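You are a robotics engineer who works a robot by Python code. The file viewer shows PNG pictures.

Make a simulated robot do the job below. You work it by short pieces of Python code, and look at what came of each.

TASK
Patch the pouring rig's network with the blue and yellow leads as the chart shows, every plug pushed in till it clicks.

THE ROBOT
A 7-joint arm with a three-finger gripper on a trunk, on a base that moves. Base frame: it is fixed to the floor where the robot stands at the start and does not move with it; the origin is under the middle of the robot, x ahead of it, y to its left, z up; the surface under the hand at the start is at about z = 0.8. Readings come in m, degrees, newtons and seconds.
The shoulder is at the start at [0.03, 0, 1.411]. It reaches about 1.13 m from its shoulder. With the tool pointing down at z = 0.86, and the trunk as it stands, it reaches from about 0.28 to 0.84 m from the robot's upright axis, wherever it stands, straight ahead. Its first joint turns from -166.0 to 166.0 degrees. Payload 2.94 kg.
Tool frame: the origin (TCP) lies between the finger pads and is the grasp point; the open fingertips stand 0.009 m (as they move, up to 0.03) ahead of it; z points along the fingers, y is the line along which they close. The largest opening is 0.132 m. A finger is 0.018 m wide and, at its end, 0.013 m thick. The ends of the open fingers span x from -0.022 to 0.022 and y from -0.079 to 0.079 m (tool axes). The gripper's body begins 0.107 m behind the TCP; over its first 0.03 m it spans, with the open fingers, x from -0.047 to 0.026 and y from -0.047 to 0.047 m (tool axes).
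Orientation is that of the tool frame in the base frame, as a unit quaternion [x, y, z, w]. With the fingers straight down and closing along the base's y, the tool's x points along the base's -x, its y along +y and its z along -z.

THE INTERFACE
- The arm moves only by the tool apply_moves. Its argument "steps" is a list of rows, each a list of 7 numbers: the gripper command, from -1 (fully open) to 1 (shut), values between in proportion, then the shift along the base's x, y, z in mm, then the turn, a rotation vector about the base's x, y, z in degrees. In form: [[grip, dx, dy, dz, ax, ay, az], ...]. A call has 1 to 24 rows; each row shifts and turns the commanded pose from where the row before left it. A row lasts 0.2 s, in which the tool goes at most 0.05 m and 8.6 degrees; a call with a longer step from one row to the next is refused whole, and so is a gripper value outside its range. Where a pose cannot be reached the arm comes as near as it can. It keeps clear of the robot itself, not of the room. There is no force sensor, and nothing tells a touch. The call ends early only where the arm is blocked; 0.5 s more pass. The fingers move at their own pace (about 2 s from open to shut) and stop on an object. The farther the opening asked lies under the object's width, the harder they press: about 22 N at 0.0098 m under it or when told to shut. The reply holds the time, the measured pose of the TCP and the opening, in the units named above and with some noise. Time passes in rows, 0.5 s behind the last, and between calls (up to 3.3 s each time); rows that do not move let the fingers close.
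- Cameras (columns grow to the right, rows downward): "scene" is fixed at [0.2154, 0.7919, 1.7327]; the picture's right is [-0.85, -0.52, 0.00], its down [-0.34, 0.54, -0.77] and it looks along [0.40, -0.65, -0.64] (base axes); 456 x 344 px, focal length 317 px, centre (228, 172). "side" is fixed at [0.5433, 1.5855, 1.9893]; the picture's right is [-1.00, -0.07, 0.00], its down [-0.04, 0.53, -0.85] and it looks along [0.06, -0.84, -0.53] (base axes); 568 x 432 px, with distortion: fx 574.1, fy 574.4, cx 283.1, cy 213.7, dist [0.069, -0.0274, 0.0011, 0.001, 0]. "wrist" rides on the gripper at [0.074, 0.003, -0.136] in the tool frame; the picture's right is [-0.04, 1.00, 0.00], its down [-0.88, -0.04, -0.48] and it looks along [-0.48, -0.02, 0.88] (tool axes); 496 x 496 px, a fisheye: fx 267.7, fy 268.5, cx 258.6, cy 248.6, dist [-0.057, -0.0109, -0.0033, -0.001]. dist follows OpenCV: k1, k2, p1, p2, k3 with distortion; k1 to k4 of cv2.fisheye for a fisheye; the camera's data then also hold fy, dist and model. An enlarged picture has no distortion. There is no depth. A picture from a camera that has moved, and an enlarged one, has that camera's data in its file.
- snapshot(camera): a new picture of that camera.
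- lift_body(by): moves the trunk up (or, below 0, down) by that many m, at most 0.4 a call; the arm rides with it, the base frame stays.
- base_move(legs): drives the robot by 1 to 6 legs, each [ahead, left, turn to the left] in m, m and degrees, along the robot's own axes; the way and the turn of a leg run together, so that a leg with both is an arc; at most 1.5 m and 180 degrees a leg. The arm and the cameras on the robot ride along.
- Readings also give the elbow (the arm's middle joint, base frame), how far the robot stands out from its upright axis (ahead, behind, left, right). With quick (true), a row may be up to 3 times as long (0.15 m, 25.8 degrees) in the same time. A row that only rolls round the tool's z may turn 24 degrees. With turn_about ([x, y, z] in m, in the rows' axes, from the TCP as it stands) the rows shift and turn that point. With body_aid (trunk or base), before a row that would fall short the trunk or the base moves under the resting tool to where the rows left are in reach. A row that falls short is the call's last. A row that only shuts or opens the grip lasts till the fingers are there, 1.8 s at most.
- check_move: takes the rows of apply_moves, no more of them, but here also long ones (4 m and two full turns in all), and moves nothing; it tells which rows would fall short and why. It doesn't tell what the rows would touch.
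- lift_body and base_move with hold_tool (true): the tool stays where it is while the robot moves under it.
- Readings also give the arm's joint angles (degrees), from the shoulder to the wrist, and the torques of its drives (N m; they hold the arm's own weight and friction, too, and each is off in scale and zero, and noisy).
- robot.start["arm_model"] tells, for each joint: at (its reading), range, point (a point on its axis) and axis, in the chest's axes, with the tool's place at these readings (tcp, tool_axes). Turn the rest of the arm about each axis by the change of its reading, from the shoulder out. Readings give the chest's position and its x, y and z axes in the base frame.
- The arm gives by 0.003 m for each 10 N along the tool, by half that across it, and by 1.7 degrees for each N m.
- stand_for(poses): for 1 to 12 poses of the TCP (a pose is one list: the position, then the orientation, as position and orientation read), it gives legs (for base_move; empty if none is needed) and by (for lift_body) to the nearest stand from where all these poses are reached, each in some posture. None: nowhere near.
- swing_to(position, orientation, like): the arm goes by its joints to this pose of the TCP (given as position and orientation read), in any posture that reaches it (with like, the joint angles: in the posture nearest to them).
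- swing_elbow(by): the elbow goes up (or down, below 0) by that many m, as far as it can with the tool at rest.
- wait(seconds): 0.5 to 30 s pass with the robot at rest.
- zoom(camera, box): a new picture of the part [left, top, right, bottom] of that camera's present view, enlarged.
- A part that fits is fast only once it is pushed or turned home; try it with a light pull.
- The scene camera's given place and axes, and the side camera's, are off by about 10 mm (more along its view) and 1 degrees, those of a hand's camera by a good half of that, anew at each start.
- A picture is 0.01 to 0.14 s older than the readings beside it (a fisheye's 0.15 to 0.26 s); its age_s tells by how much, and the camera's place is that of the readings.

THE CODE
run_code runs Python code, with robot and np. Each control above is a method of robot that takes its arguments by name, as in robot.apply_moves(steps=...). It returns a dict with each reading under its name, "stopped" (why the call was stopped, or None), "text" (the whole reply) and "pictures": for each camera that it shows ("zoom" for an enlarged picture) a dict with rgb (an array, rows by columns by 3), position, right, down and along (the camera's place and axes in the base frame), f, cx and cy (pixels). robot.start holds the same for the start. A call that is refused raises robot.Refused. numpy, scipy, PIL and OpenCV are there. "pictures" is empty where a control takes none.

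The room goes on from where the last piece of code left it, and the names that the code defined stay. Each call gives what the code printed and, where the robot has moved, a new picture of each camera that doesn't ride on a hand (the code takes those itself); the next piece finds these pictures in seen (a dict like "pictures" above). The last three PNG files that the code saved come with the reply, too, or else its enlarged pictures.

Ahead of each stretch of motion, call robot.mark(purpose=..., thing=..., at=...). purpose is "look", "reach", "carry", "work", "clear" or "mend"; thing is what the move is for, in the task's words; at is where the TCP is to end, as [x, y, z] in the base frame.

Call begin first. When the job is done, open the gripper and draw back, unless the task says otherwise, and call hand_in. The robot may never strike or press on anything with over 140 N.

Request:
begin()

```text
The code runs in /workdir/runs/start0.
clock: 0.0
position: [0.4488, -0.2161, 1.307]
orientation: [-0.001, 1.0, 0.0, 0.0]
opening: 0.132
joint angles: [27.5, 2.3, 20.5, 109.5, 0.1, 47.6, -27.6]
joint torques: [-0.42, -17.46, -26.3, -13.78, 0.08, 0.48, -0.05]
elbow: [0.1469, -0.0662, 1.8262]
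trunk travel left (down, up): [-0.475, 0.065]
robot x, y, heading: [0.0017, 0.0032, 0.1]
stands out: [0.514, 0.27, 0.273, 0.305]
chest position: [0.0039, -0.0008, 1.4108]
chest axes: [[1.0, 0.0, -0.0033], [0.0, 1.0, 0.0005], [0.0033, -0.0005, 1.0]]
at 0 s; pictures: scene, side
```

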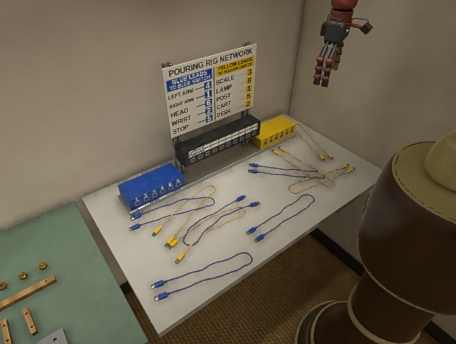

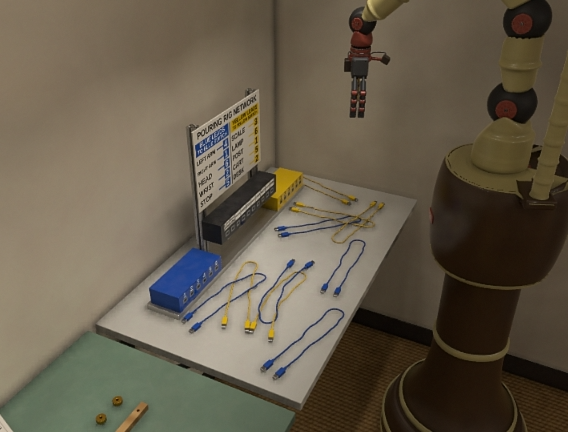

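```python
from PIL import Image
import cv2, json
def save(p,name,scale=1):
    im=Image.fromarray(p['rgb'] if isinstance(p,dict) else p)
    if scale!=1: im=im.resize((int(im.width*scale),int(im.height*scale)),Image.LANCZOS)
    im.save(name)
print({k:(v if k!='pictures' else None) for k,v in robot.start.items()})
r=robot.zoom(camera='scene',box=[155,35,275,145]); save(r['pictures']['zoom'],'a.png')
print({k:v for k,v in r['pictures']['zoom'].items() if k!='rgb'}, r['pictures']['zoom']['rgb'].shape)
r=robot.zoom(camera='scene',box=[170,105,270,180]); save(r['pictures']['zoom'],'b.png')
r=robot.snapshot(camera='wrist'); save(r['pictures']['wrist'],'c.png',2)
print({k:v for k,v in r['pictures']['wrist'].items() if k!='rgb'})
```

```text
{'stopped': None, 'text': 'clock: 0.0\nposition: [0.4488, -0.2161, 1.307]\norientation: [-0.001, 1.0, 0.0, 0.0]\nopening: 0.132\njoint angles: [27.5, 2.3, 20.5, 109.5, 0.1, 47.6, -27.6]\njoint torques: [-0.42, -17.46, -26.3, -13.78, 0.08, 0.48, -0.05]\nelbow: [0.1469, -0.0662, 1.8262]\ntrunk travel left (down, up): [-0.475, 0.065]\nrobot x, y, heading: [0.0017, 0.0032, 0.1]\nstands out: [0.514, 0.27, 0.273, 0.305]\nchest position: [0.0039, -0.0008, 1.4108]\nchest axes: [[1.0, 0.0, -0.0033], [0.0, 1.0, 0.0005], [0.0033, -0.0005, 1.0]]', 'clock': 0.0, 'position': [0.4488, -0.2161, 1.307], 'orientation': [-0.001, 1.0, 0.0, 0.0], 'opening': 0.132, 'joint angles': [27.5, 2.3, 20.5, 109.5, 0.1, 47.6, -27.6], 'joint torques': [-0.42, -17.46, -26.3, -13.78, 0.08, 0.48, -0.05], 'elbow': [0.1469, -0.0662, 1.8262], 'trunk travel left (down, up)': [-0.475, 0.065], 'robot x, y, heading': [0.0017, 0.0032, 0.1], 'stands out': [0.514, 0.27, 0.273, 0.305], 'chest position': [0.0039, -0.0008, 1.4108], 'chest axes': [[1.0, 0.0, -0.0033], [0.0, 1.0, 0.0005],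 [0.0033, -0.0005, 1.0]], 'pictures': None, 'arm_model': {'at': [27.52, 2.29, 20.51, 109.53, 0.07, 47.56, -27.57], 'range': [[-164.0, 164.0], [-84.0, 118.0], [-26.0, 95.0], [2.0, 147.0], [-164.0, 164.0], [-115.0, 115.0], [-172.0, 172.0]], 'point': [[0.0259, 0.0006, -0.1768], [0.0253, 0.0007, 0.0012], [0.0325, -0.0033, 0.2246], [0.1427, -0.0609, 0.415], [0.2543, -0.119, 0.3572], [0.439, -0.215, 0.1689], [0.4393, -0.2151, 0.0989]], 'axis': [[0.0033, -0.0005, -1.0], [0.4621, 0.8868, 0.0011], [0.4621, 0.8868, 0.0011], [0.4621, 0.8868, 0.0011], [0.6579, -0.342, -0.671], [0.4629, 0.8864, 0.0021], [0.0056, -0.0006, -1.0]], 'slides': [False, False, False, False, False, False, False], 'tcp': [0.4404, -0.2152, -0.0991], 'tool_axes': [[-1.0, 0.0, -0.0056], [0.0, 1.0, -0.0006], [0.0056, -0.0006, -1.0]]}}
{'position': array([0.2154, 0.7919, 1.7327]), 'right': array([-0.8516, -0.5241,  0.    ]), 'down': array([-0.3351,  0.5445, -0.769 ]), 'along': array([ 0.403 , -0.6549, -0.6393]), 'f': 991.1, 'cx': 268.7, 'cy': 428.4, 'age_s': 0.04} (344, 456, 3)
{'position': array([ 0.3776, -0.2141,  1.4431]), 'right': array([0.044 , 0.9991, 0.0023]), 'down': array([ 0.8788, -0.0398,  0.4755]), 'along': array([ 0.4752, -0.0189, -0.8797]), 'f': 267.7, 'cx': 258.6, 'cy': 248.6, 'fy': 268.5, 'dist': array([-0.057 , -0.0109, -0.0033, -0.001 ]), 'model': 'fisheye', 'age_s': 0.244}
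at 0 s; pictures: a.png, b.png, c.png
```

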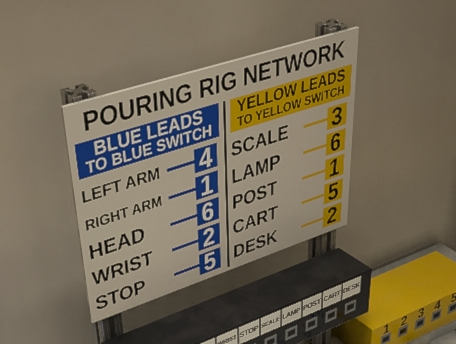

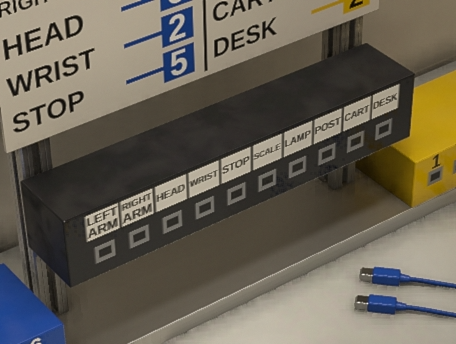

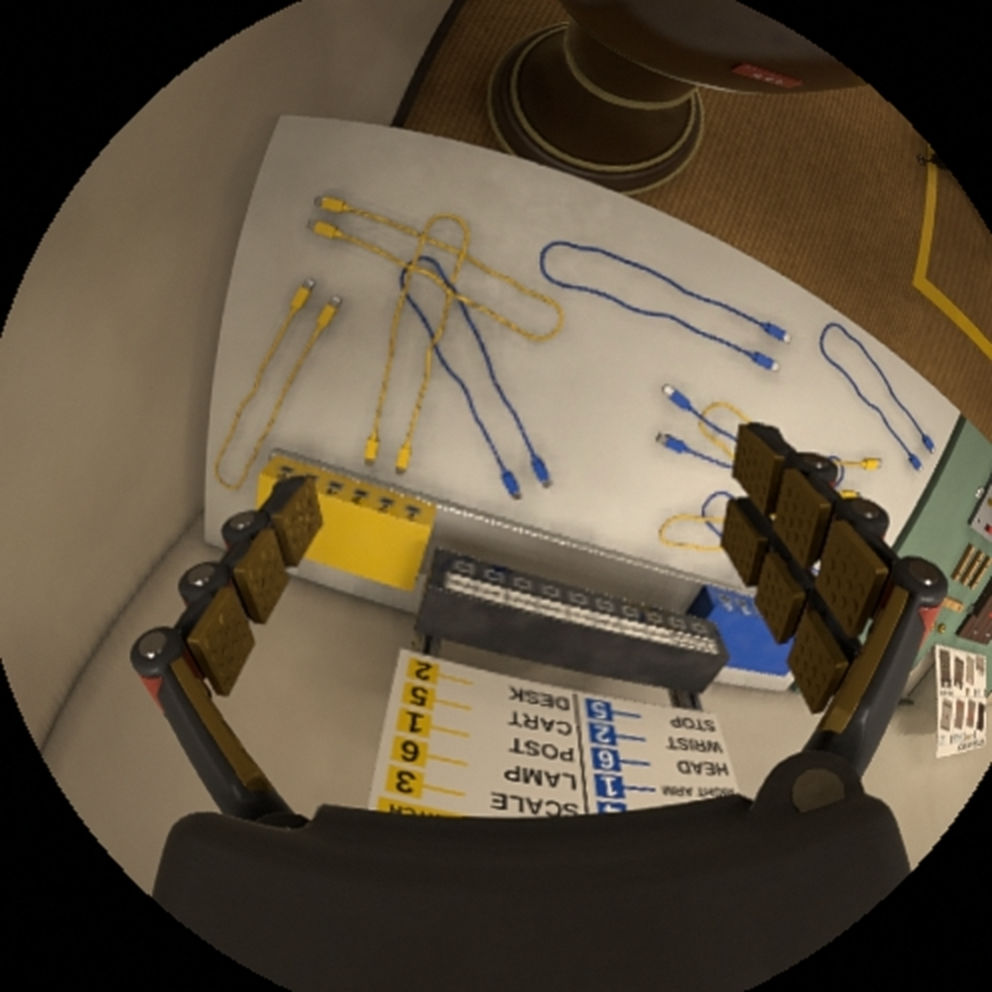

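```python
def Z(cam,box,name=None,scale=2):
    r=robot.zoom(camera=cam,box=box); p=r['pictures']['zoom']
    if name: save(p,name,scale)
    return p
Z('scene',[110,155,190,220],'a.png');Z('scene',[245,105,305,155],'b.png');Z('scene',[140,270,180,310],'c.png')
```

```text
at 0 s; pictures: a.png, b.png, c.png
```

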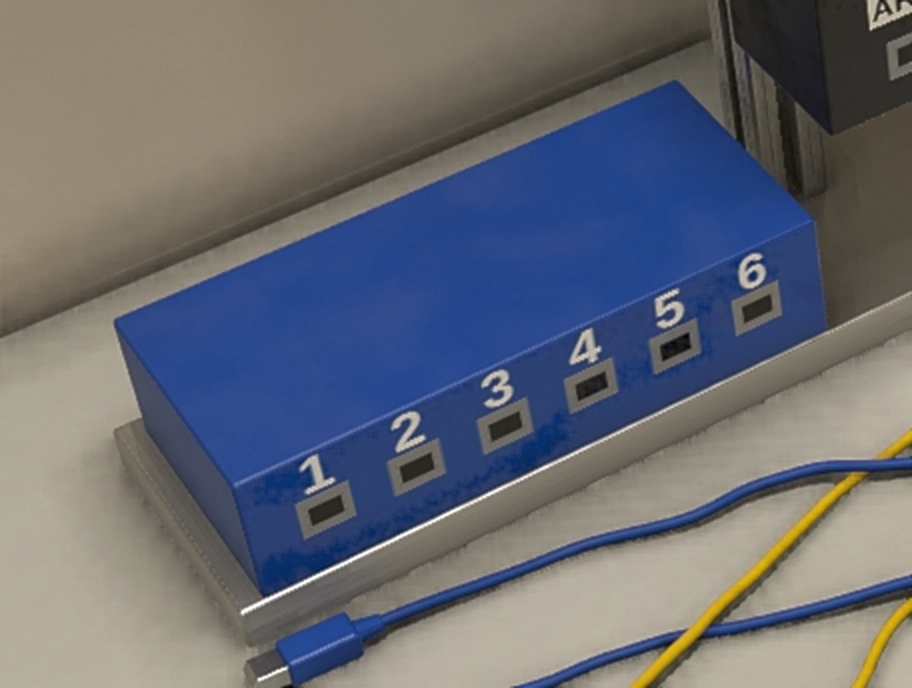

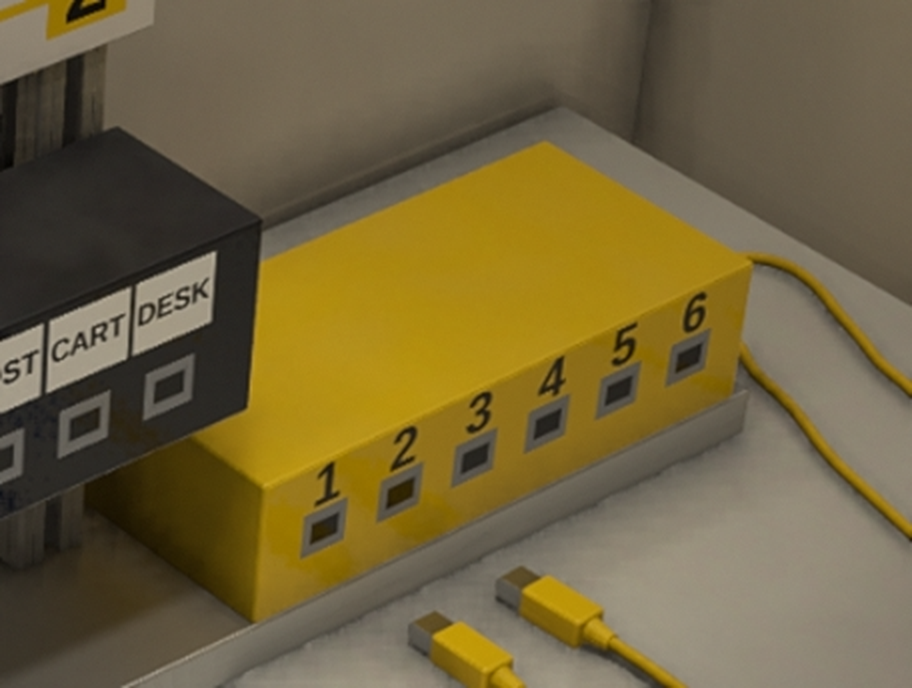

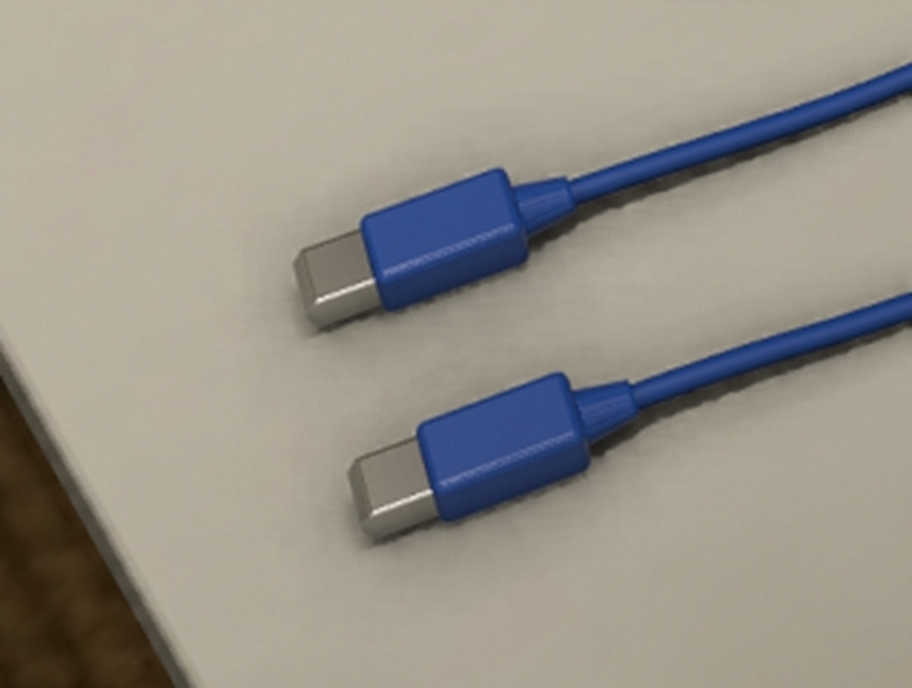

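```python
Z('side',[170,235,350,385],'a.png');Z('side',[255,160,405,274],'b.png');Z('wrist',[95,70,295,270],'c.png')
```

```text
at 0 s; pictures: a.png, b.png, c.png
```

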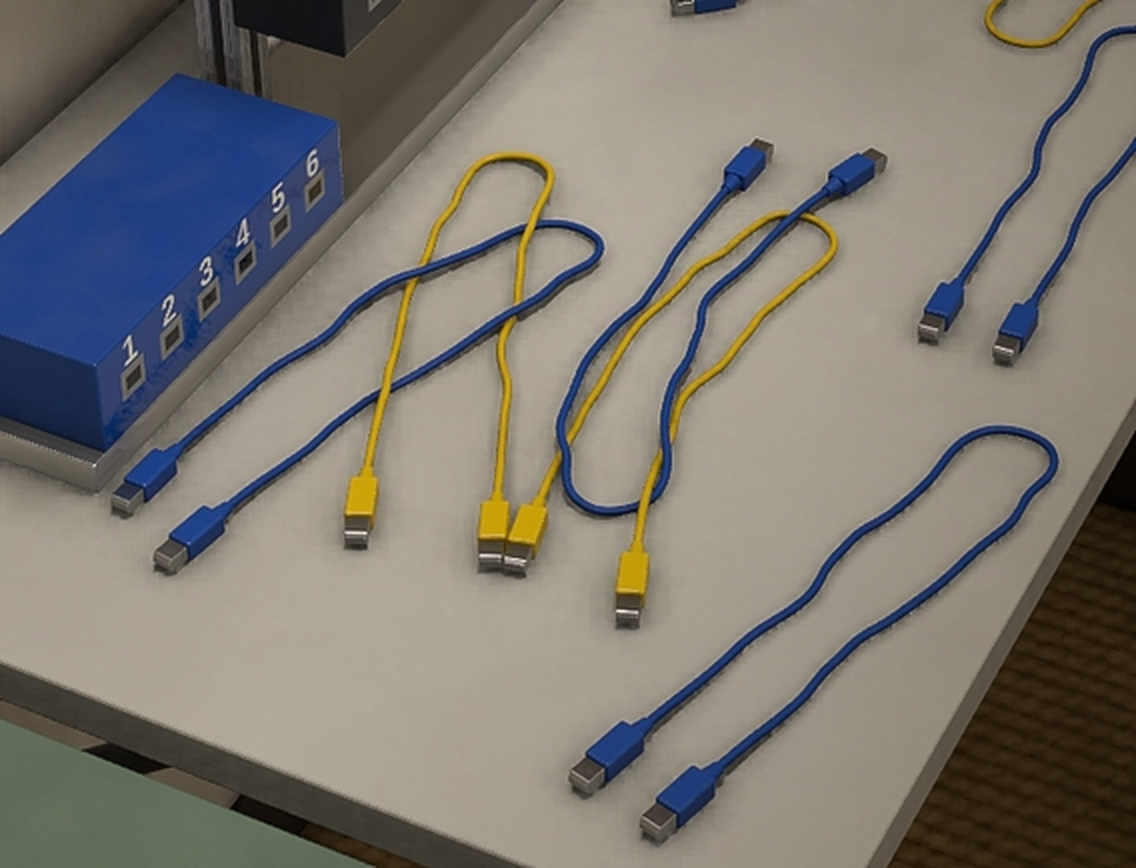

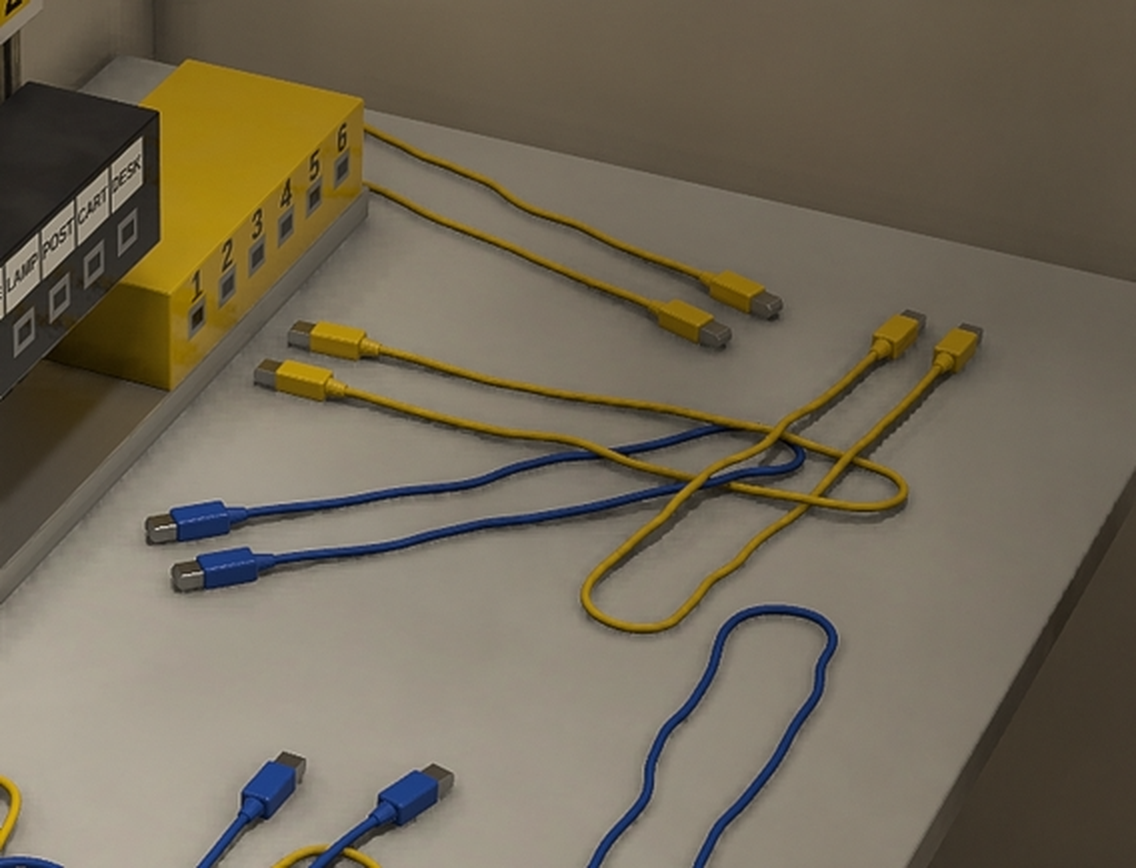

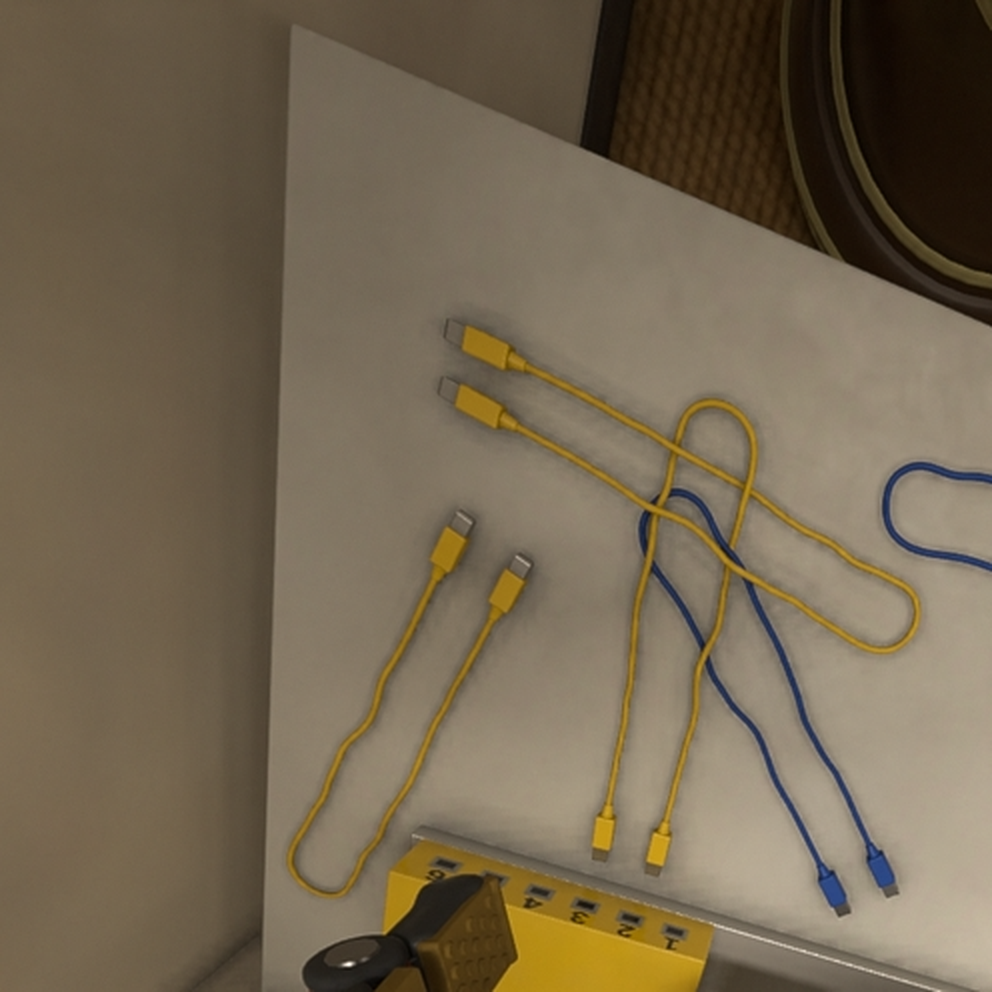

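```python
from scipy.spatial.transform import Rotation as Rot
from scipy.optimize import least_squares
np.set_printoptions(precision=4,suppress=True,linewidth=160)
def camR(p):
    R=np.array([p['right'],p['down'],p['along']],float).T
    U,S,Vt=np.linalg.svd(R); return U@Vt
def proj(p,X):
    X=np.atleast_2d(X).astype(float); c=(X-np.array(p['position']))@camR(p)
    f=p['f']; fy=p.get('fy',f)
    x=c[:,0]/c[:,2]; y=c[:,1]/c[:,2]
    if p.get('dist') is not None:
        d=p['dist']
        if p.get('model')=='fisheye':
            r=np.hypot(c[:,0],c[:,1]); th=np.arctan2(r,c[:,2]); td=th*(1+d[0]*th**2+d[1]*th**4+d[2]*th**6+d[3]*th**8)
            x=c[:,0]/np.maximum(r,1e-9)*td; y=c[:,1]/np.maximum(r,1e-9)*td
        else:
            r2=x*x+y*y; k=1+d[0]*r2+d[1]*r2**2+d[4]*r2**3
            x,y=x*k+2*d[2]*x*y+d[3]*(r2+2*x*x), y*k+d[2]*(r2+2*y*y)+2*d[3]*x*y
    return np.c_[p['cx']+f*x,p['cy']+fy*y]
def ray(p,u,v):
    f=p['f']; fy=p.get('fy',f)
    if p.get('dist') is not None:
        K=np.array([[f,0,p['cx']],[0,fy,p['cy']],[0,0,1.]])
        pt=np.array([[[u,v]]],float)
        q=(cv2.fisheye.undistortPoints(pt,K,np.array(p['dist'],float)) if p.get('model')=='fisheye' else cv2.undistortPoints(pt,K,np.array(p['dist'],float)))[0,0]
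    else: q=[(u-p['cx'])/f,(v-p['cy'])/fy]
    d=camR(p)@np.array([q[0],q[1],1.]); return np.array(p['position'],float),d/np.linalg.norm(d)
def onz(p,u,v,z):
    o,d=ray(p,u,v); return o+d*(z-o[2])/d[2]
def tri(rs):
    A=np.zeros((3,3));b=np.zeros(3)
    for o,d in rs:
        M=np.eye(3)-np.outer(d,d);A+=M;b+=M@o
    X=np.linalg.solve(A,b); return X,[np.linalg.norm(np.cross(X-o,d)) for o,d in rs]
S0={c:robot.snapshot(camera=c)['pictures'][c] for c in ['scene','side','wrist']}
for c in S0: print(c,{k:v for k,v in S0[c].items() if k!='rgb'})
# rough
print(tri([ray(S0['scene'],138.5,202.7),ray(S0['side'],191,295)]))
print(tri([ray(S0['scene'],266,143),ray(S0['side'],281,201.5),ray(S0['wrist'],206,256)]))
print(tri([ray(S0['scene'],157.5,284),ray(S0['side'],264,368),ray(S0['wrist'],458,232)]))
print(tri([ray(S0['scene'],193,160),ray(S0['side'],225,233),ray(S0['wrist'],351,313)]))
print(tri([ray(S0['scene'],254,133),ray(S0['side'],272,190),ray(S0['wrist'],232,283)]))
Z('wrist',[120,215,230,305],'a.png');Z('wrist',[205,230,385,370],'b.png');Z('wrist',[300,110,496,306],'c.png')
```

```text
scene {'position': array([0.2154, 0.7919, 1.7327]), 'right': array([-0.8516, -0.5241,  0.    ]), 'down': array([-0.3351,  0.5445, -0.769 ]), 'along': array([ 0.403 , -0.6549, -0.6393]), 'f': 316.9, 'cx': 228.0, 'cy': 172.0, 'age_s': 0.04}
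side {'position': array([0.5433, 1.5855, 1.9893]), 'right': array([-0.9974, -0.0724,  0.    ]), 'down': array([-0.0386,  0.5322, -0.8458]), 'along': array([ 0.0612, -0.8435, -0.5336]), 'f': 574.1, 'cx': 283.1, 'cy': 213.7, 'fy': 574.4, 'dist': array([ 0.069 , -0.0274,  0.0011,  0.001 ,  0.    ]), 'model': 'radial', 'age_s': 0.019}
wrist {'position': array([ 0.3776, -0.2141,  1.4431]), 'right': array([0.044 , 0.9991, 0.0023]), 'down': array([ 0.8788, -0.0398,  0.4755]), 'along': array([ 0.4752, -0.0189, -0.8797]), 'f': 267.7, 'cx': 258.6, 'cy': 248.6, 'fy': 268.5, 'dist': array([-0.057 , -0.0109, -0.0033, -0.001 ]), 'model': 'fisheye', 'age_s': 0.244}
(array([0.9258, 0.2667, 0.8758]), [np.float64(0.02100821400116074), np.float64(0.02100821400116085)])
(array([ 0.7076, -0.3612,  0.8481]), [np.float64(0.02657827552438594), np.float64(0.03266147197088667), np.float64(0.006631896090357035)])
(array([0.6878, 0.4592, 0.7975]), [np.float64(0.0228539637057646), np.float64(0.024336060039294036), np.float64(0.0055788292246754054)])
(array([0.8581, 0.0147, 0.9363]), [np.float64(0.02225923022377483), np.float64(0.022790882027075746), np.float64(0.0007394567956313754)])
(array([ 0.735 , -0.2874,  0.9376]), [np.float64(0.02557732630935366), np.float64(0.029409108047788794), np.float64(0.00436343992976302)])
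at 0 s; pictures: a.png, b.png, c.png
```

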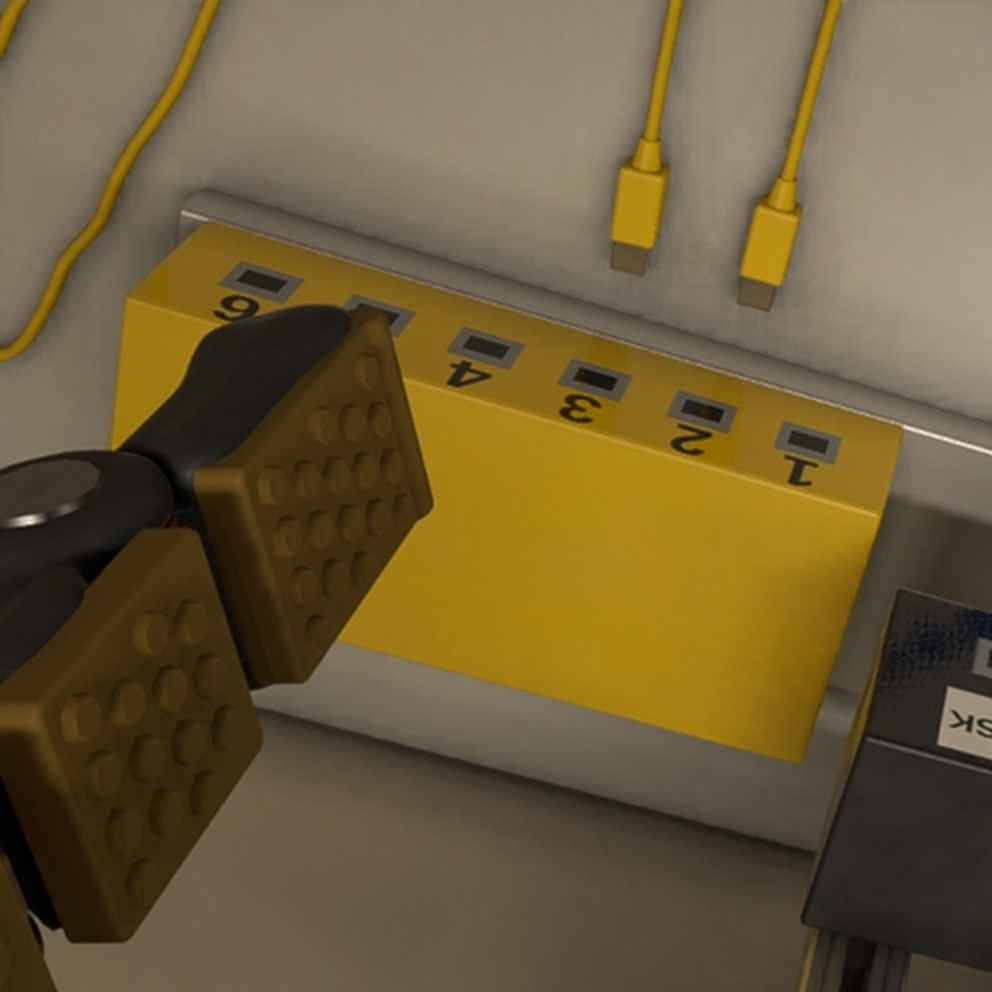

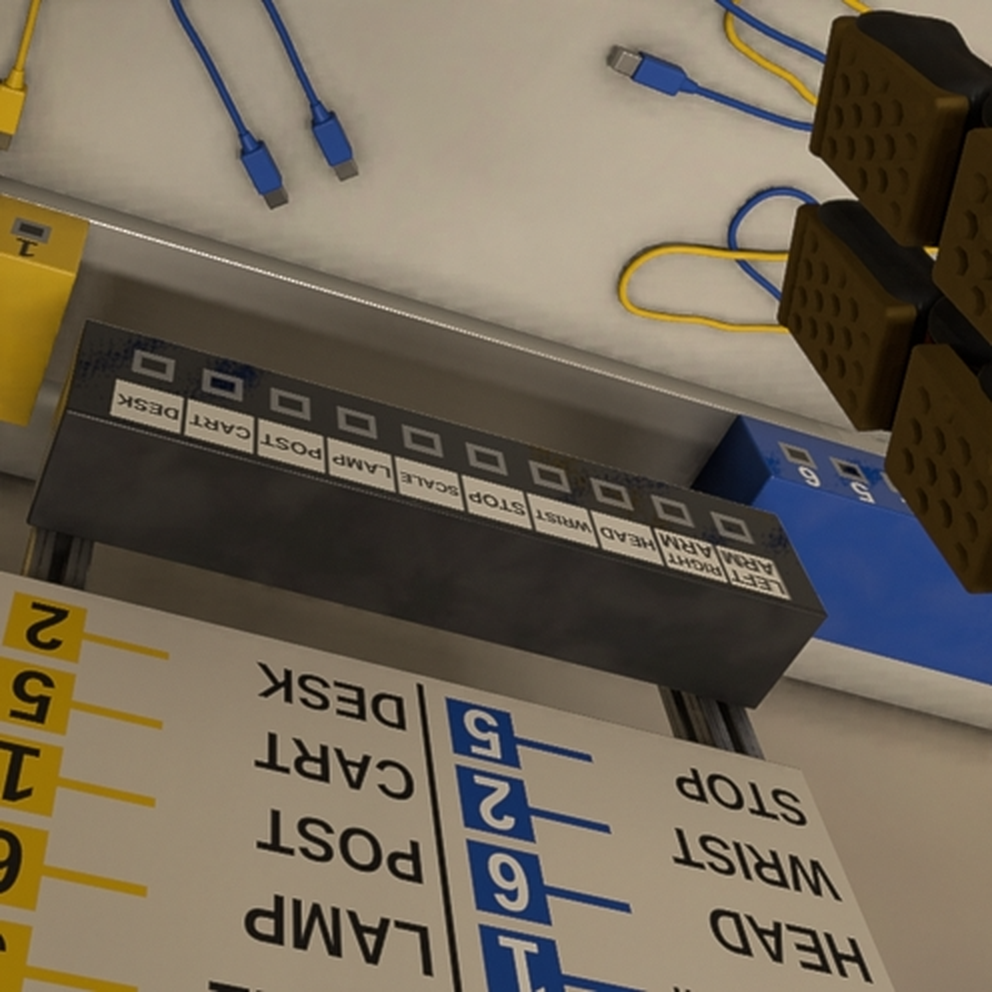

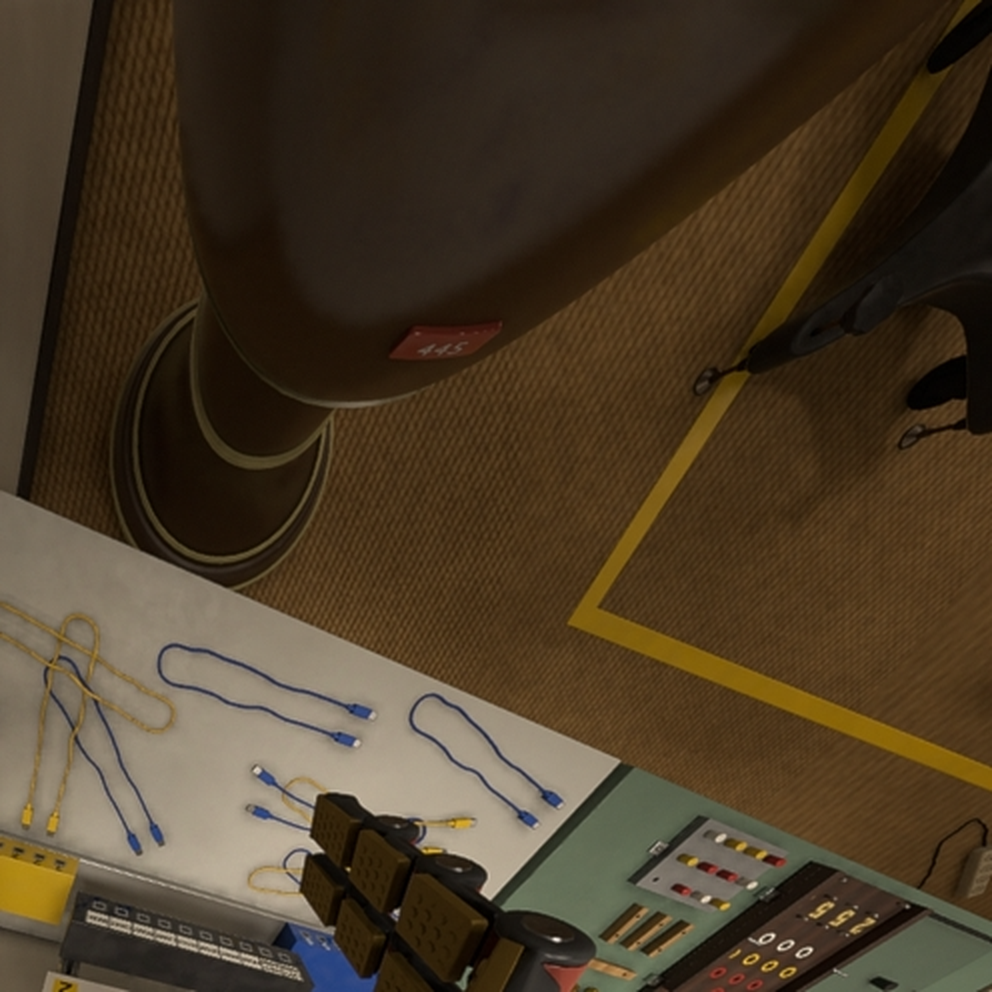

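```python
ZS={}
ZS['sc_blue']=Z('scene',[110,155,190,220]);ZS['sc_yel']=Z('scene',[245,105,305,155]);ZS['sc_pan']=Z('scene',[175,110,265,178],'a.png')
ZS['si_blue']=Z('side',[140,240,235,320],'b.png');ZS['si_pan']=Z('side',[195,160,310,250],'c.png')
ZS['w_yel']=Z('wrist',[120,215,230,305]);ZS['w_pan']=Z('wrist',[205,230,385,370])
for k,p in ZS.items(): print(k,{a:b for a,b in p.items() if a!='rgb'})
```

```text
sc_blue {'position': array([0.2154, 0.7919, 1.7327]), 'right': array([-0.8516, -0.5241,  0.    ]), 'down': array([-0.3351,  0.5445, -0.769 ]), 'along': array([ 0.403 , -0.6549, -0.6393]), 'f': 1677.3, 'cx': 640.8, 'cy': 90.0, 'age_s': 0.04}
sc_yel {'position': array([0.2154, 0.7919, 1.7327]), 'right': array([-0.8516, -0.5241,  0.    ]), 'down': array([-0.3351,  0.5445, -0.769 ]), 'along': array([ 0.403 , -0.6549, -0.6393]), 'f': 2180.5, 'cx': -95.4, 'cy': 461.0, 'age_s': 0.04}
sc_pan {'position': array([0.2154, 0.7919, 1.7327]), 'right': array([-0.8516, -0.5241,  0.    ]), 'down': array([-0.3351,  0.5445, -0.769 ]), 'along': array([ 0.403 , -0.6549, -0.6393]), 'f': 1603.3, 'cx': 268.5, 'cy': 313.6, 'age_s': 0.04}
si_blue {'position': array([0.5433, 1.5855, 1.9893]), 'right': array([-0.9974, -0.0724,  0.    ]), 'down': array([-0.0386,  0.5322, -0.8458]), 'along': array([ 0.0612, -0.8435, -0.5336]), 'f': 3121.5, 'cx': 802.1, 'cy': -142.2, 'age_s': 0.019}
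si_pan {'position': array([0.5433, 1.5855, 1.9893]), 'right': array([-0.9974, -0.0724,  0.    ]), 'down': array([-0.0386,  0.5322, -0.8458]), 'along': array([ 0.0612, -0.8435, -0.5336]), 'f': 2769.5, 'cx': 431.3, 'cy': 258.9, 'age_s': 0.019}
w_yel {'position': array([ 0.3776, -0.2141,  1.4431]), 'right': array([0.044 , 0.9991, 0.0023]), 'down': array([ 0.8788, -0.0398,  0.4755]), 'along': array([ 0.4752, -0.0189, -0.8797]), 'f': 1019.0, 'cx': 605.1, 'cy': 196.9, 'age_s': 0.244}
w_pan {'position': array([ 0.3776, -0.2141,  1.4431]), 'right': array([0.044 , 0.9991, 0.0023]), 'down': array([ 0.8788, -0.0398,  0.4755]), 'along': array([ 0.4752, -0.0189, -0.8797]), 'f': 621.6, 'cx': 138.0, 'cy': 100.1, 'age_s': 0.244}
at 0 s; pictures: a.png, b.png, c.png
```

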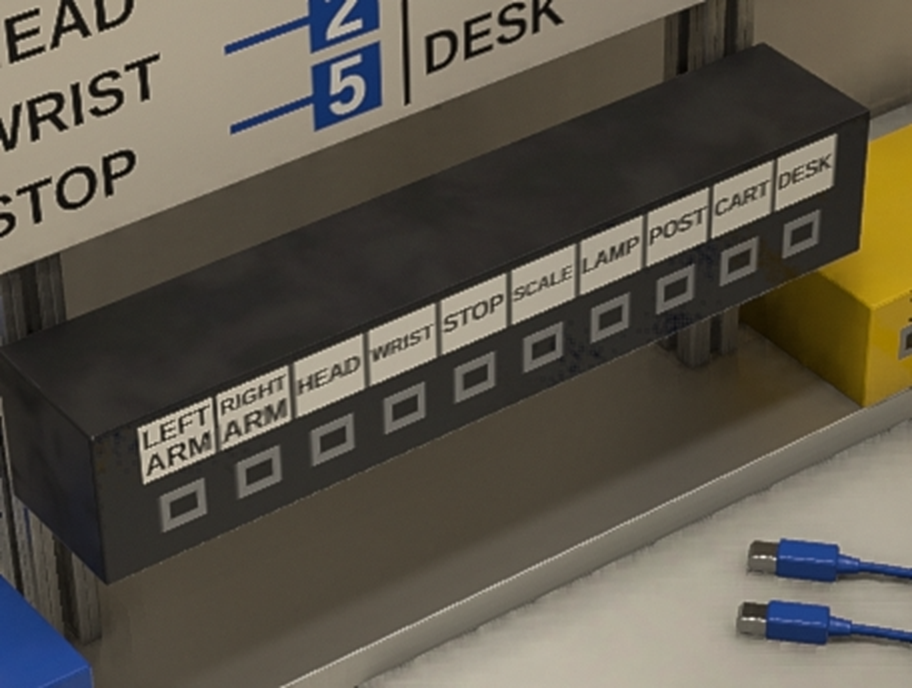

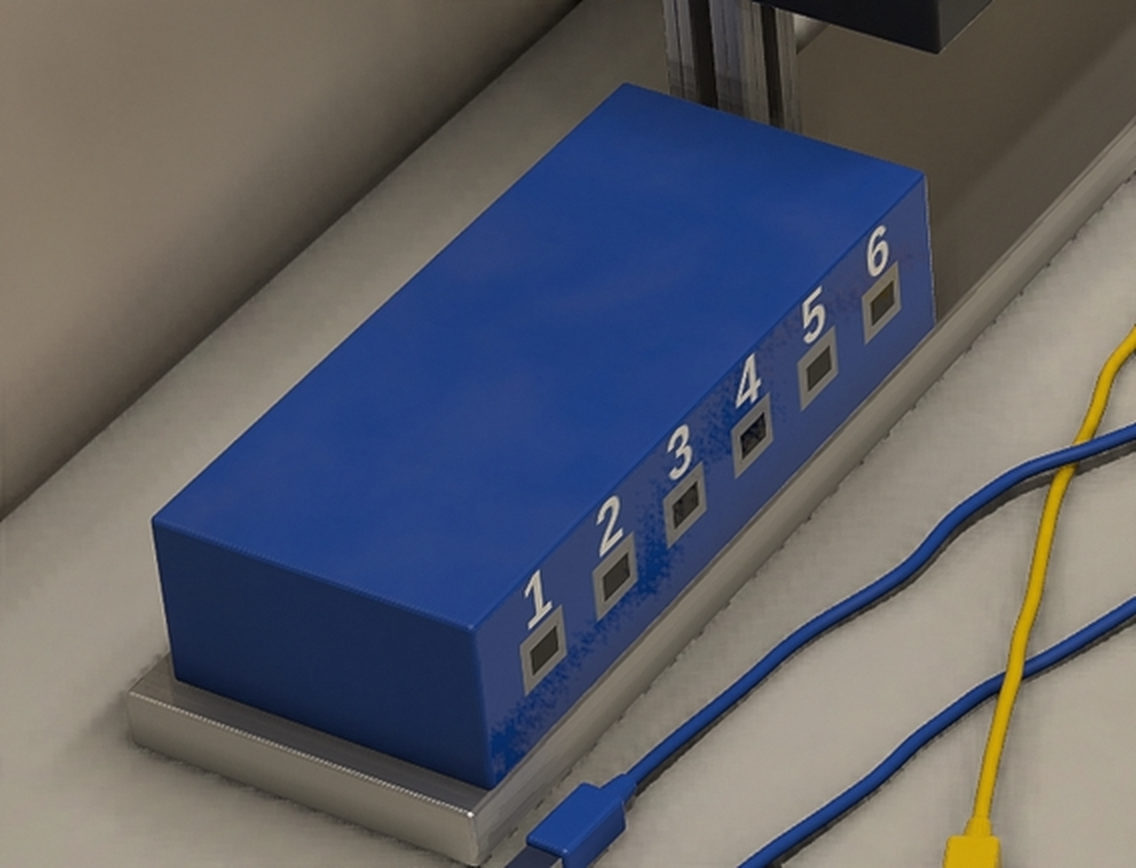

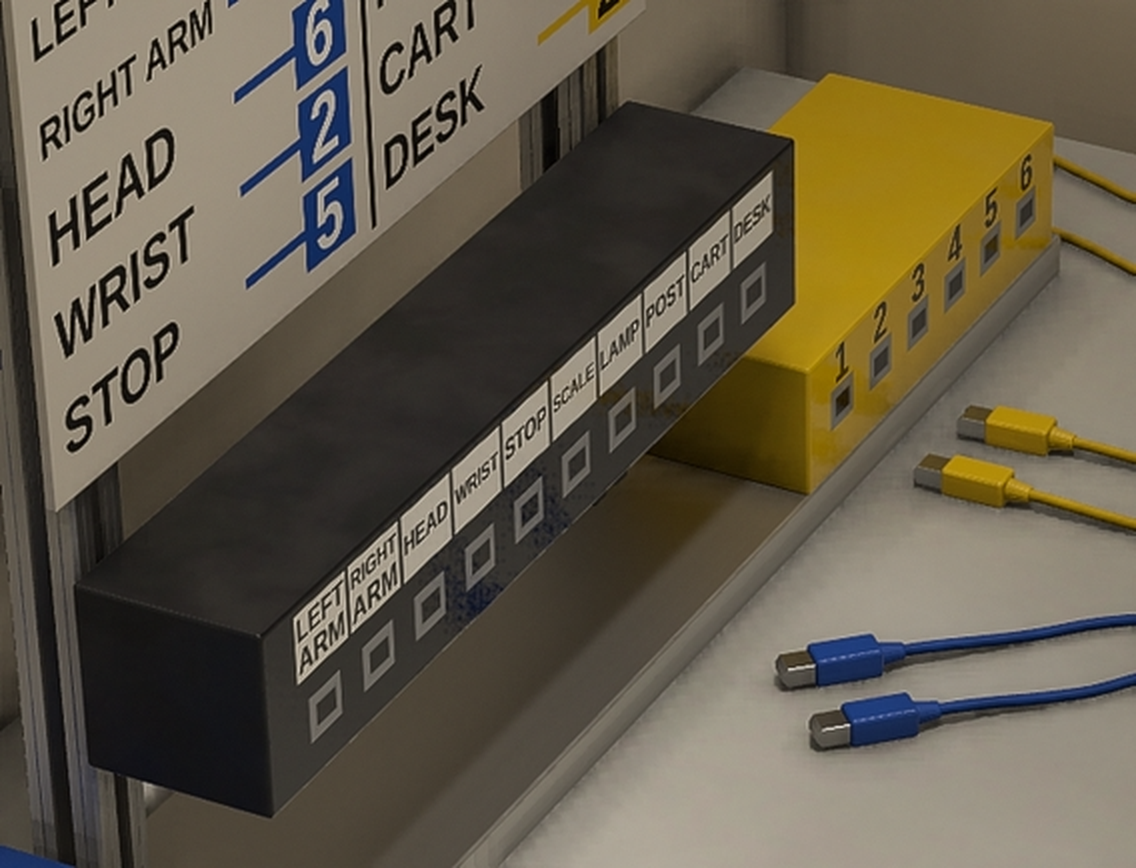

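```python
OBS=[]  # (pic, camname, toolpose or None, name, u, v)
def add(p,cam,d,sc=2,tp=None,sig=0.7):
    for k,(u,v) in d.items(): OBS.append((dict((a,b) for a,b in p.items() if a!='rgb'),cam,tp,k,u/sc,v/sc,sig))
def seq(pre,l,st=1): return {f'{pre}{i+st}':x for i,x in enumerate(l) if x}
add(ZS['sc_blue'],'scene',{**seq('B',[(326,511),(416,468),(505,427),(591,386),(675,347),(757,308)]),'Btfl':(236,484),'Btbl':(116,321),'Btbr':(676,81),'Btfr':(816,220),'Bbfl':(262,596),'Bbfr':(827,334)})
add(ZS['sc_yel'],'scene',{**seq('Y',[(324,529),(400,493),(474,458),(547,424),(618,390),(688,357)]),'Ytfl':(263,487),'Ytbr':(546,142),'Ytfr':(753,262),'Ybfl':(253,623)})
add(ZS['sc_pan'],'scene',{**seq('P',[(183,505),(258,471),(332,439),(404,407),(474,376),(543,346),(610,317),(674,288),(738,260),(801,232)]),'Ptfl':(91,437),'Pbfl':(108,583),'Ptfr':(869,111),'Pbfr':(858,248),'Ptbr':(765,43)})
add(ZS['si_blue'],'side',{**seq('B',[(544,652),(615,577),(685,505),(753,436),(818,368),(882,302)]),'Btfl':(474,628),'Btbl':(153,521),'Btbr':(627,83),'Btfr':(923,174),'Bbfl':(491,790),'Bbfr':(935,323)})
add(ZS['si_pan'],'side',{**seq('P',[(326,707),(378,656),(430,605),(480,556),(529,510),(576,464),(622,419),(667,376),(710,334),(753,292)]),**seq('Y',[(842,401),(881,361),(918,322),(955,284),(991,247),(1026,211)]),'Ptfl':(260,636),'Pbfl':(272,817),'Ptfr':(794,140),'Pbfr':(794,303),'Ptbr':(629,101),'Ptbl':(77,583),'Ytfl':(807,370),'Ybfl':(808,494),'Ytfr':(1054,123),'Ytbr':(829,74)})
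add(ZS['w_yel'],'wrist',{**seq('Y',[(808,442),(702,411),(594,379),(485,348),None,(262,281)]),'Ytfl':(879,514),'Ybfl':(903,428),'Ytfr':(126,298),'Ybfr':(208,223),'Ytbl':(803,762)})
add(ZS['w_pan'],'wrist',{**seq('P',[(732,529),(672,512),(612,494),(550,476),(486,458),(422,440),(357,422),(290,403),(223,383),(154,365)]),'B6':(798,455),'B5':(849,469),'Pbfr':(86,321),'Ptfr':(68,411),'Ptbr':(27,524),'Ptfl':(828,616),'Ptbl':(755,708),'Pbfl':(778,516),'Bbfr':(742,416),'Btfr':(771,476)})
# rig frame: a = into the ports, b = to the left, z up
names=['ox','oy','yaw','Pz','Pp','Ba','Bb','Bz','Bp','Ya','Yb','Yz','Yp']+[k+s for k in 'PBY' for s in ['l','r','t','bot','bk']]
x0=dict(ox=.8,oy=-.13,yaw=-.38,Pz=.936,Pp=.035,Ba=0,Bb=.32,Bz=.85,Bp=.035,Ya=0,Yb=-.32,Yz=.85,Yp=.035,Pl=.19,Pr=-.19,Pt=.98,Pbot=.92,Pbk=.07,Bl=.43,Br=.21,Bt=.88,Bbot=.82,Bbk=.1,Yl=-.21,Yr=-.43,Yt=.88,Ybot=.82,Ybk=.1)
def rigpt(g,k):
    K=k[0]; a=0 if K=='P' else g[K+'a']
    if k[1:].isdigit():
        i=int(k[1:]); n=10 if K=='P' else 6
        return np.array([a,(0 if K=='P' else g[K+'b'])-(i-(n+1)/2)*g[K+'p'],g[K+'z']])
    return np.array([a if k[2]=='f' else g[K+'bk'],g[K+k[3]],g[K+'t'] if k[1]=='t' else g[K+'bot']])
def r2w(g,q):
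    c,s=np.cos(g['yaw']),np.sin(g['yaw']); q=np.asarray(q,float)
    return np.stack([g['ox']+c*q[...,0]-s*q[...,1],g['oy']+s*q[...,0]+c*q[...,1],q[...,2]],-1)
def corr(p,e):
    R=camR(p); q=dict(p); q['position']=np.array(p['position'])+R@e[:3]; R2=R@Rot.from_rotvec(e[3:6]).as_matrix()
    q['right'],q['down'],q['along']=R2.T; return q
CN=['scene','side','wrist']
def unpack(x): return dict(zip(names,x)),{c:x[len(names)+6*i:len(names)+6*i+6] for i,c in enumerate(CN)}
def res(x):
    g,E=unpack(x); r=[]
    for p,cam,tp,k,u,v,sg in OBS:
        r+=list((proj(corr(p,E[cam]),r2w(g,rigpt(g,k)))[0]-[u,v])/(sg*(1 if k[1:].isdigit() else 2)))
    for c in CN:
        s=0.55 if c=='wrist' else 1
        r+=list(E[c]/(s*np.array([.007,.007,.012,.012,.012,.012])))
    return np.array(r)
sol=least_squares(res,np.r_[[x0[n] for n in names],np.zeros(18)],x_scale=0.01)
G,E=unpack(sol.x); print({k:round(v,4) for k,v in G.items()}); print(E); print(np.sqrt(np.mean(sol.fun**2)),np.abs(sol.fun).max(), np.degrees(G['yaw']))
print(dict(zip(names,np.round(np.sqrt(np.diag(np.linalg.inv(sol.jac.T@sol.jac))),4))))
```

```text
{'ox': np.float64(0.8003), 'oy': np.float64(-0.1396), 'yaw': np.float64(-0.3755), 'Pz': np.float64(0.9394), 'Pp': np.float64(0.036), 'Ba': np.float64(0.0004), 'Bb': np.float64(0.3299), 'Bz': np.float64(0.8492), 'Bp': np.float64(0.0361), 'Ya': np.float64(0.0009), 'Yb': np.float64(-0.3311), 'Yz': np.float64(0.8485), 'Yp': np.float64(0.0361), 'Pl': np.float64(0.1989), 'Pr': np.float64(-0.1984), 'Pt': np.float64(0.9896), 'Pbot': np.float64(0.9167), 'Pbk': np.float64(0.0728), 'Bl': np.float64(0.4492), 'Br': np.float64(0.2111), 'Bt': np.float64(0.8793), 'Bbot': np.float64(0.8216), 'Bbk': np.float64(0.1087), 'Yl': np.float64(-0.2107), 'Yr': np.float64(-0.4496), 'Yt': np.float64(0.8786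), 'Ybot': np.float64(0.8211), 'Ybk': np.float64(0.109)}
{'scene': array([-0.001 ,  0.004 , -0.002 , -0.0112,  0.0021,  0.002 ]), 'side': array([-0.003 , -0.0055,  0.0012,  0.0115, -0.0072, -0.0017]), 'wrist': array([-0.    , -0.0009,  0.0004, -0.0025, -0.0014, -0.0055])}
0.4223601919035863 1.4285052579222275 -21.515972090835298
{'ox': np.float64(0.005), 'oy': np.float64(0.0044), 'yaw': np.float64(0.0045), 'Pz': np.float64(0.0058), 'Pp': np.float64(0.0002), 'Ba': np.float64(0.0006), 'Bb': np.float64(0.0019), 'Bz': np.float64(0.0062), 'Bp': np.float64(0.0002), 'Ya': np.float64(0.0007), 'Yb': np.float64(0.0023), 'Yz': np.float64(0.0063), 'Yp': np.float64(0.0003), 'Pl': np.float64(0.0013), 'Pr': np.float64(0.0013), 'Pt': np.float64(0.0057), 'Pbot': np.float64(0.0059), 'Pbk': np.float64(0.0008), 'Bl': np.float64(0.0026), 'Br': np.float64(0.0013), 'Bt': np.float64(0.0061), 'Bbot': np.float64(0.0063), 'Bbk': np.float64(0.0012), 'Yl': np.float64(0.0015), 'Yr': np.float64(0.0032), 'Yt': np.float64(0.0062), 'Ybot': np.float64(0.0064), 'Ybk': np.float64(0.0014)}
at 0 s; pictures: none, as the robot has not moved
```

```python
def w2r(g,X):
    c,s=np.cos(g['yaw']),np.sin(g['yaw']); X=np.asarray(X,float); dx=X[...,0]-g['ox']; dy=X[...,1]-g['oy']
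    return np.stack([c*dx+s*dy,-s*dx+c*dy,X[...,2]],-1)
def sample(p,X):
    sh=X.shape[:-1]; uv=proj(p,X.reshape(-1,3)).reshape(*sh,2).astype(np.float32)-0.5
    im=cv2.remap(p['rgb'],uv[...,0],uv[...,1],cv2.INTER_CUBIC,borderValue=0)
    h,w=p['rgb'].shape[:2]; m=(uv[...,0]>0)&(uv[...,0]<w-1)&(uv[...,1]>0)&(uv[...,1]<h-1)
    return im,m
def zoom_at(cam,X,pad=0,minsz=None):
    p=robot.snapshot(camera=cam)['pictures'][cam]; h,w=p['rgb'].shape[:2]
    uv=proj(corr(p,E[cam]),X); lo=uv.min(0)-pad; hi=uv.max(0)+pad
    if minsz:
        c=(lo+hi)/2; s=np.maximum(hi-lo,[minsz,minsz*h/w])/2; lo=c-s; hi=c+s
    box=[int(max(0,lo[0])),int(max(0,lo[1])),int(min(w,hi[0]+1)),int(min(h,hi[1]+1))]
    return robot.zoom(camera=cam,box=box)['pictures']['zoom']
def ortho(cam,a0,a1,b0,b1,z,mm=1.0,tile=0.2,grid=True):
    A=np.arange(a1,a0,-mm/1000);B=np.arange(b1,b0,-mm/1000)
    Q=np.stack(np.broadcast_arrays(A[:,None],B[None,:],z),-1); X=r2w(G,Q)
    out=np.zeros(X.shape[:2]+(3,),np.uint8); n=int(tile*1000/mm)
    for i in range(0,len(A),n):
        for j in range(0,len(B),n):
            Xs=X[i:i+n,j:j+n]
            try: p=corr(zoom_at(cam,Xs[[0,0,-1,-1],[0,-1,0,-1]],pad=3),E[cam])
            except Exception as e: print('skip',e); continue
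            out[i:i+n,j:j+n]=sample(p,Xs)[0]
    if grid:
        for a in np.arange(np.ceil(a0*10)/10,a1+1e-6,.1):
            y=int(round((a1-a)*1000/mm)); cv2.putText(out,f'{a:.1f}',(2,y+4),0,.45,(255,0,0),1)
            for b in np.arange(np.ceil(b0*10)/10,b1+1e-6,.1):
                x=int(round((b1-b)*1000/mm)); cv2.drawMarker(out,(x,y),(255,0,0),0,7); cv2.putText(out,f'{b:.1f}',(x-12,12),0,.45,(255,0,0),1)
    return out
for c,n in zip(CN,'abc'): save(ortho(c,-.5,.1,-.6,.6,0.815),n+'.png')
print(w2r(G,[0,0,0]))
```

```text
[-0.7958 -0.1637  0.    ]
at 0 s; pictures: a.png, b.png, c.png
```

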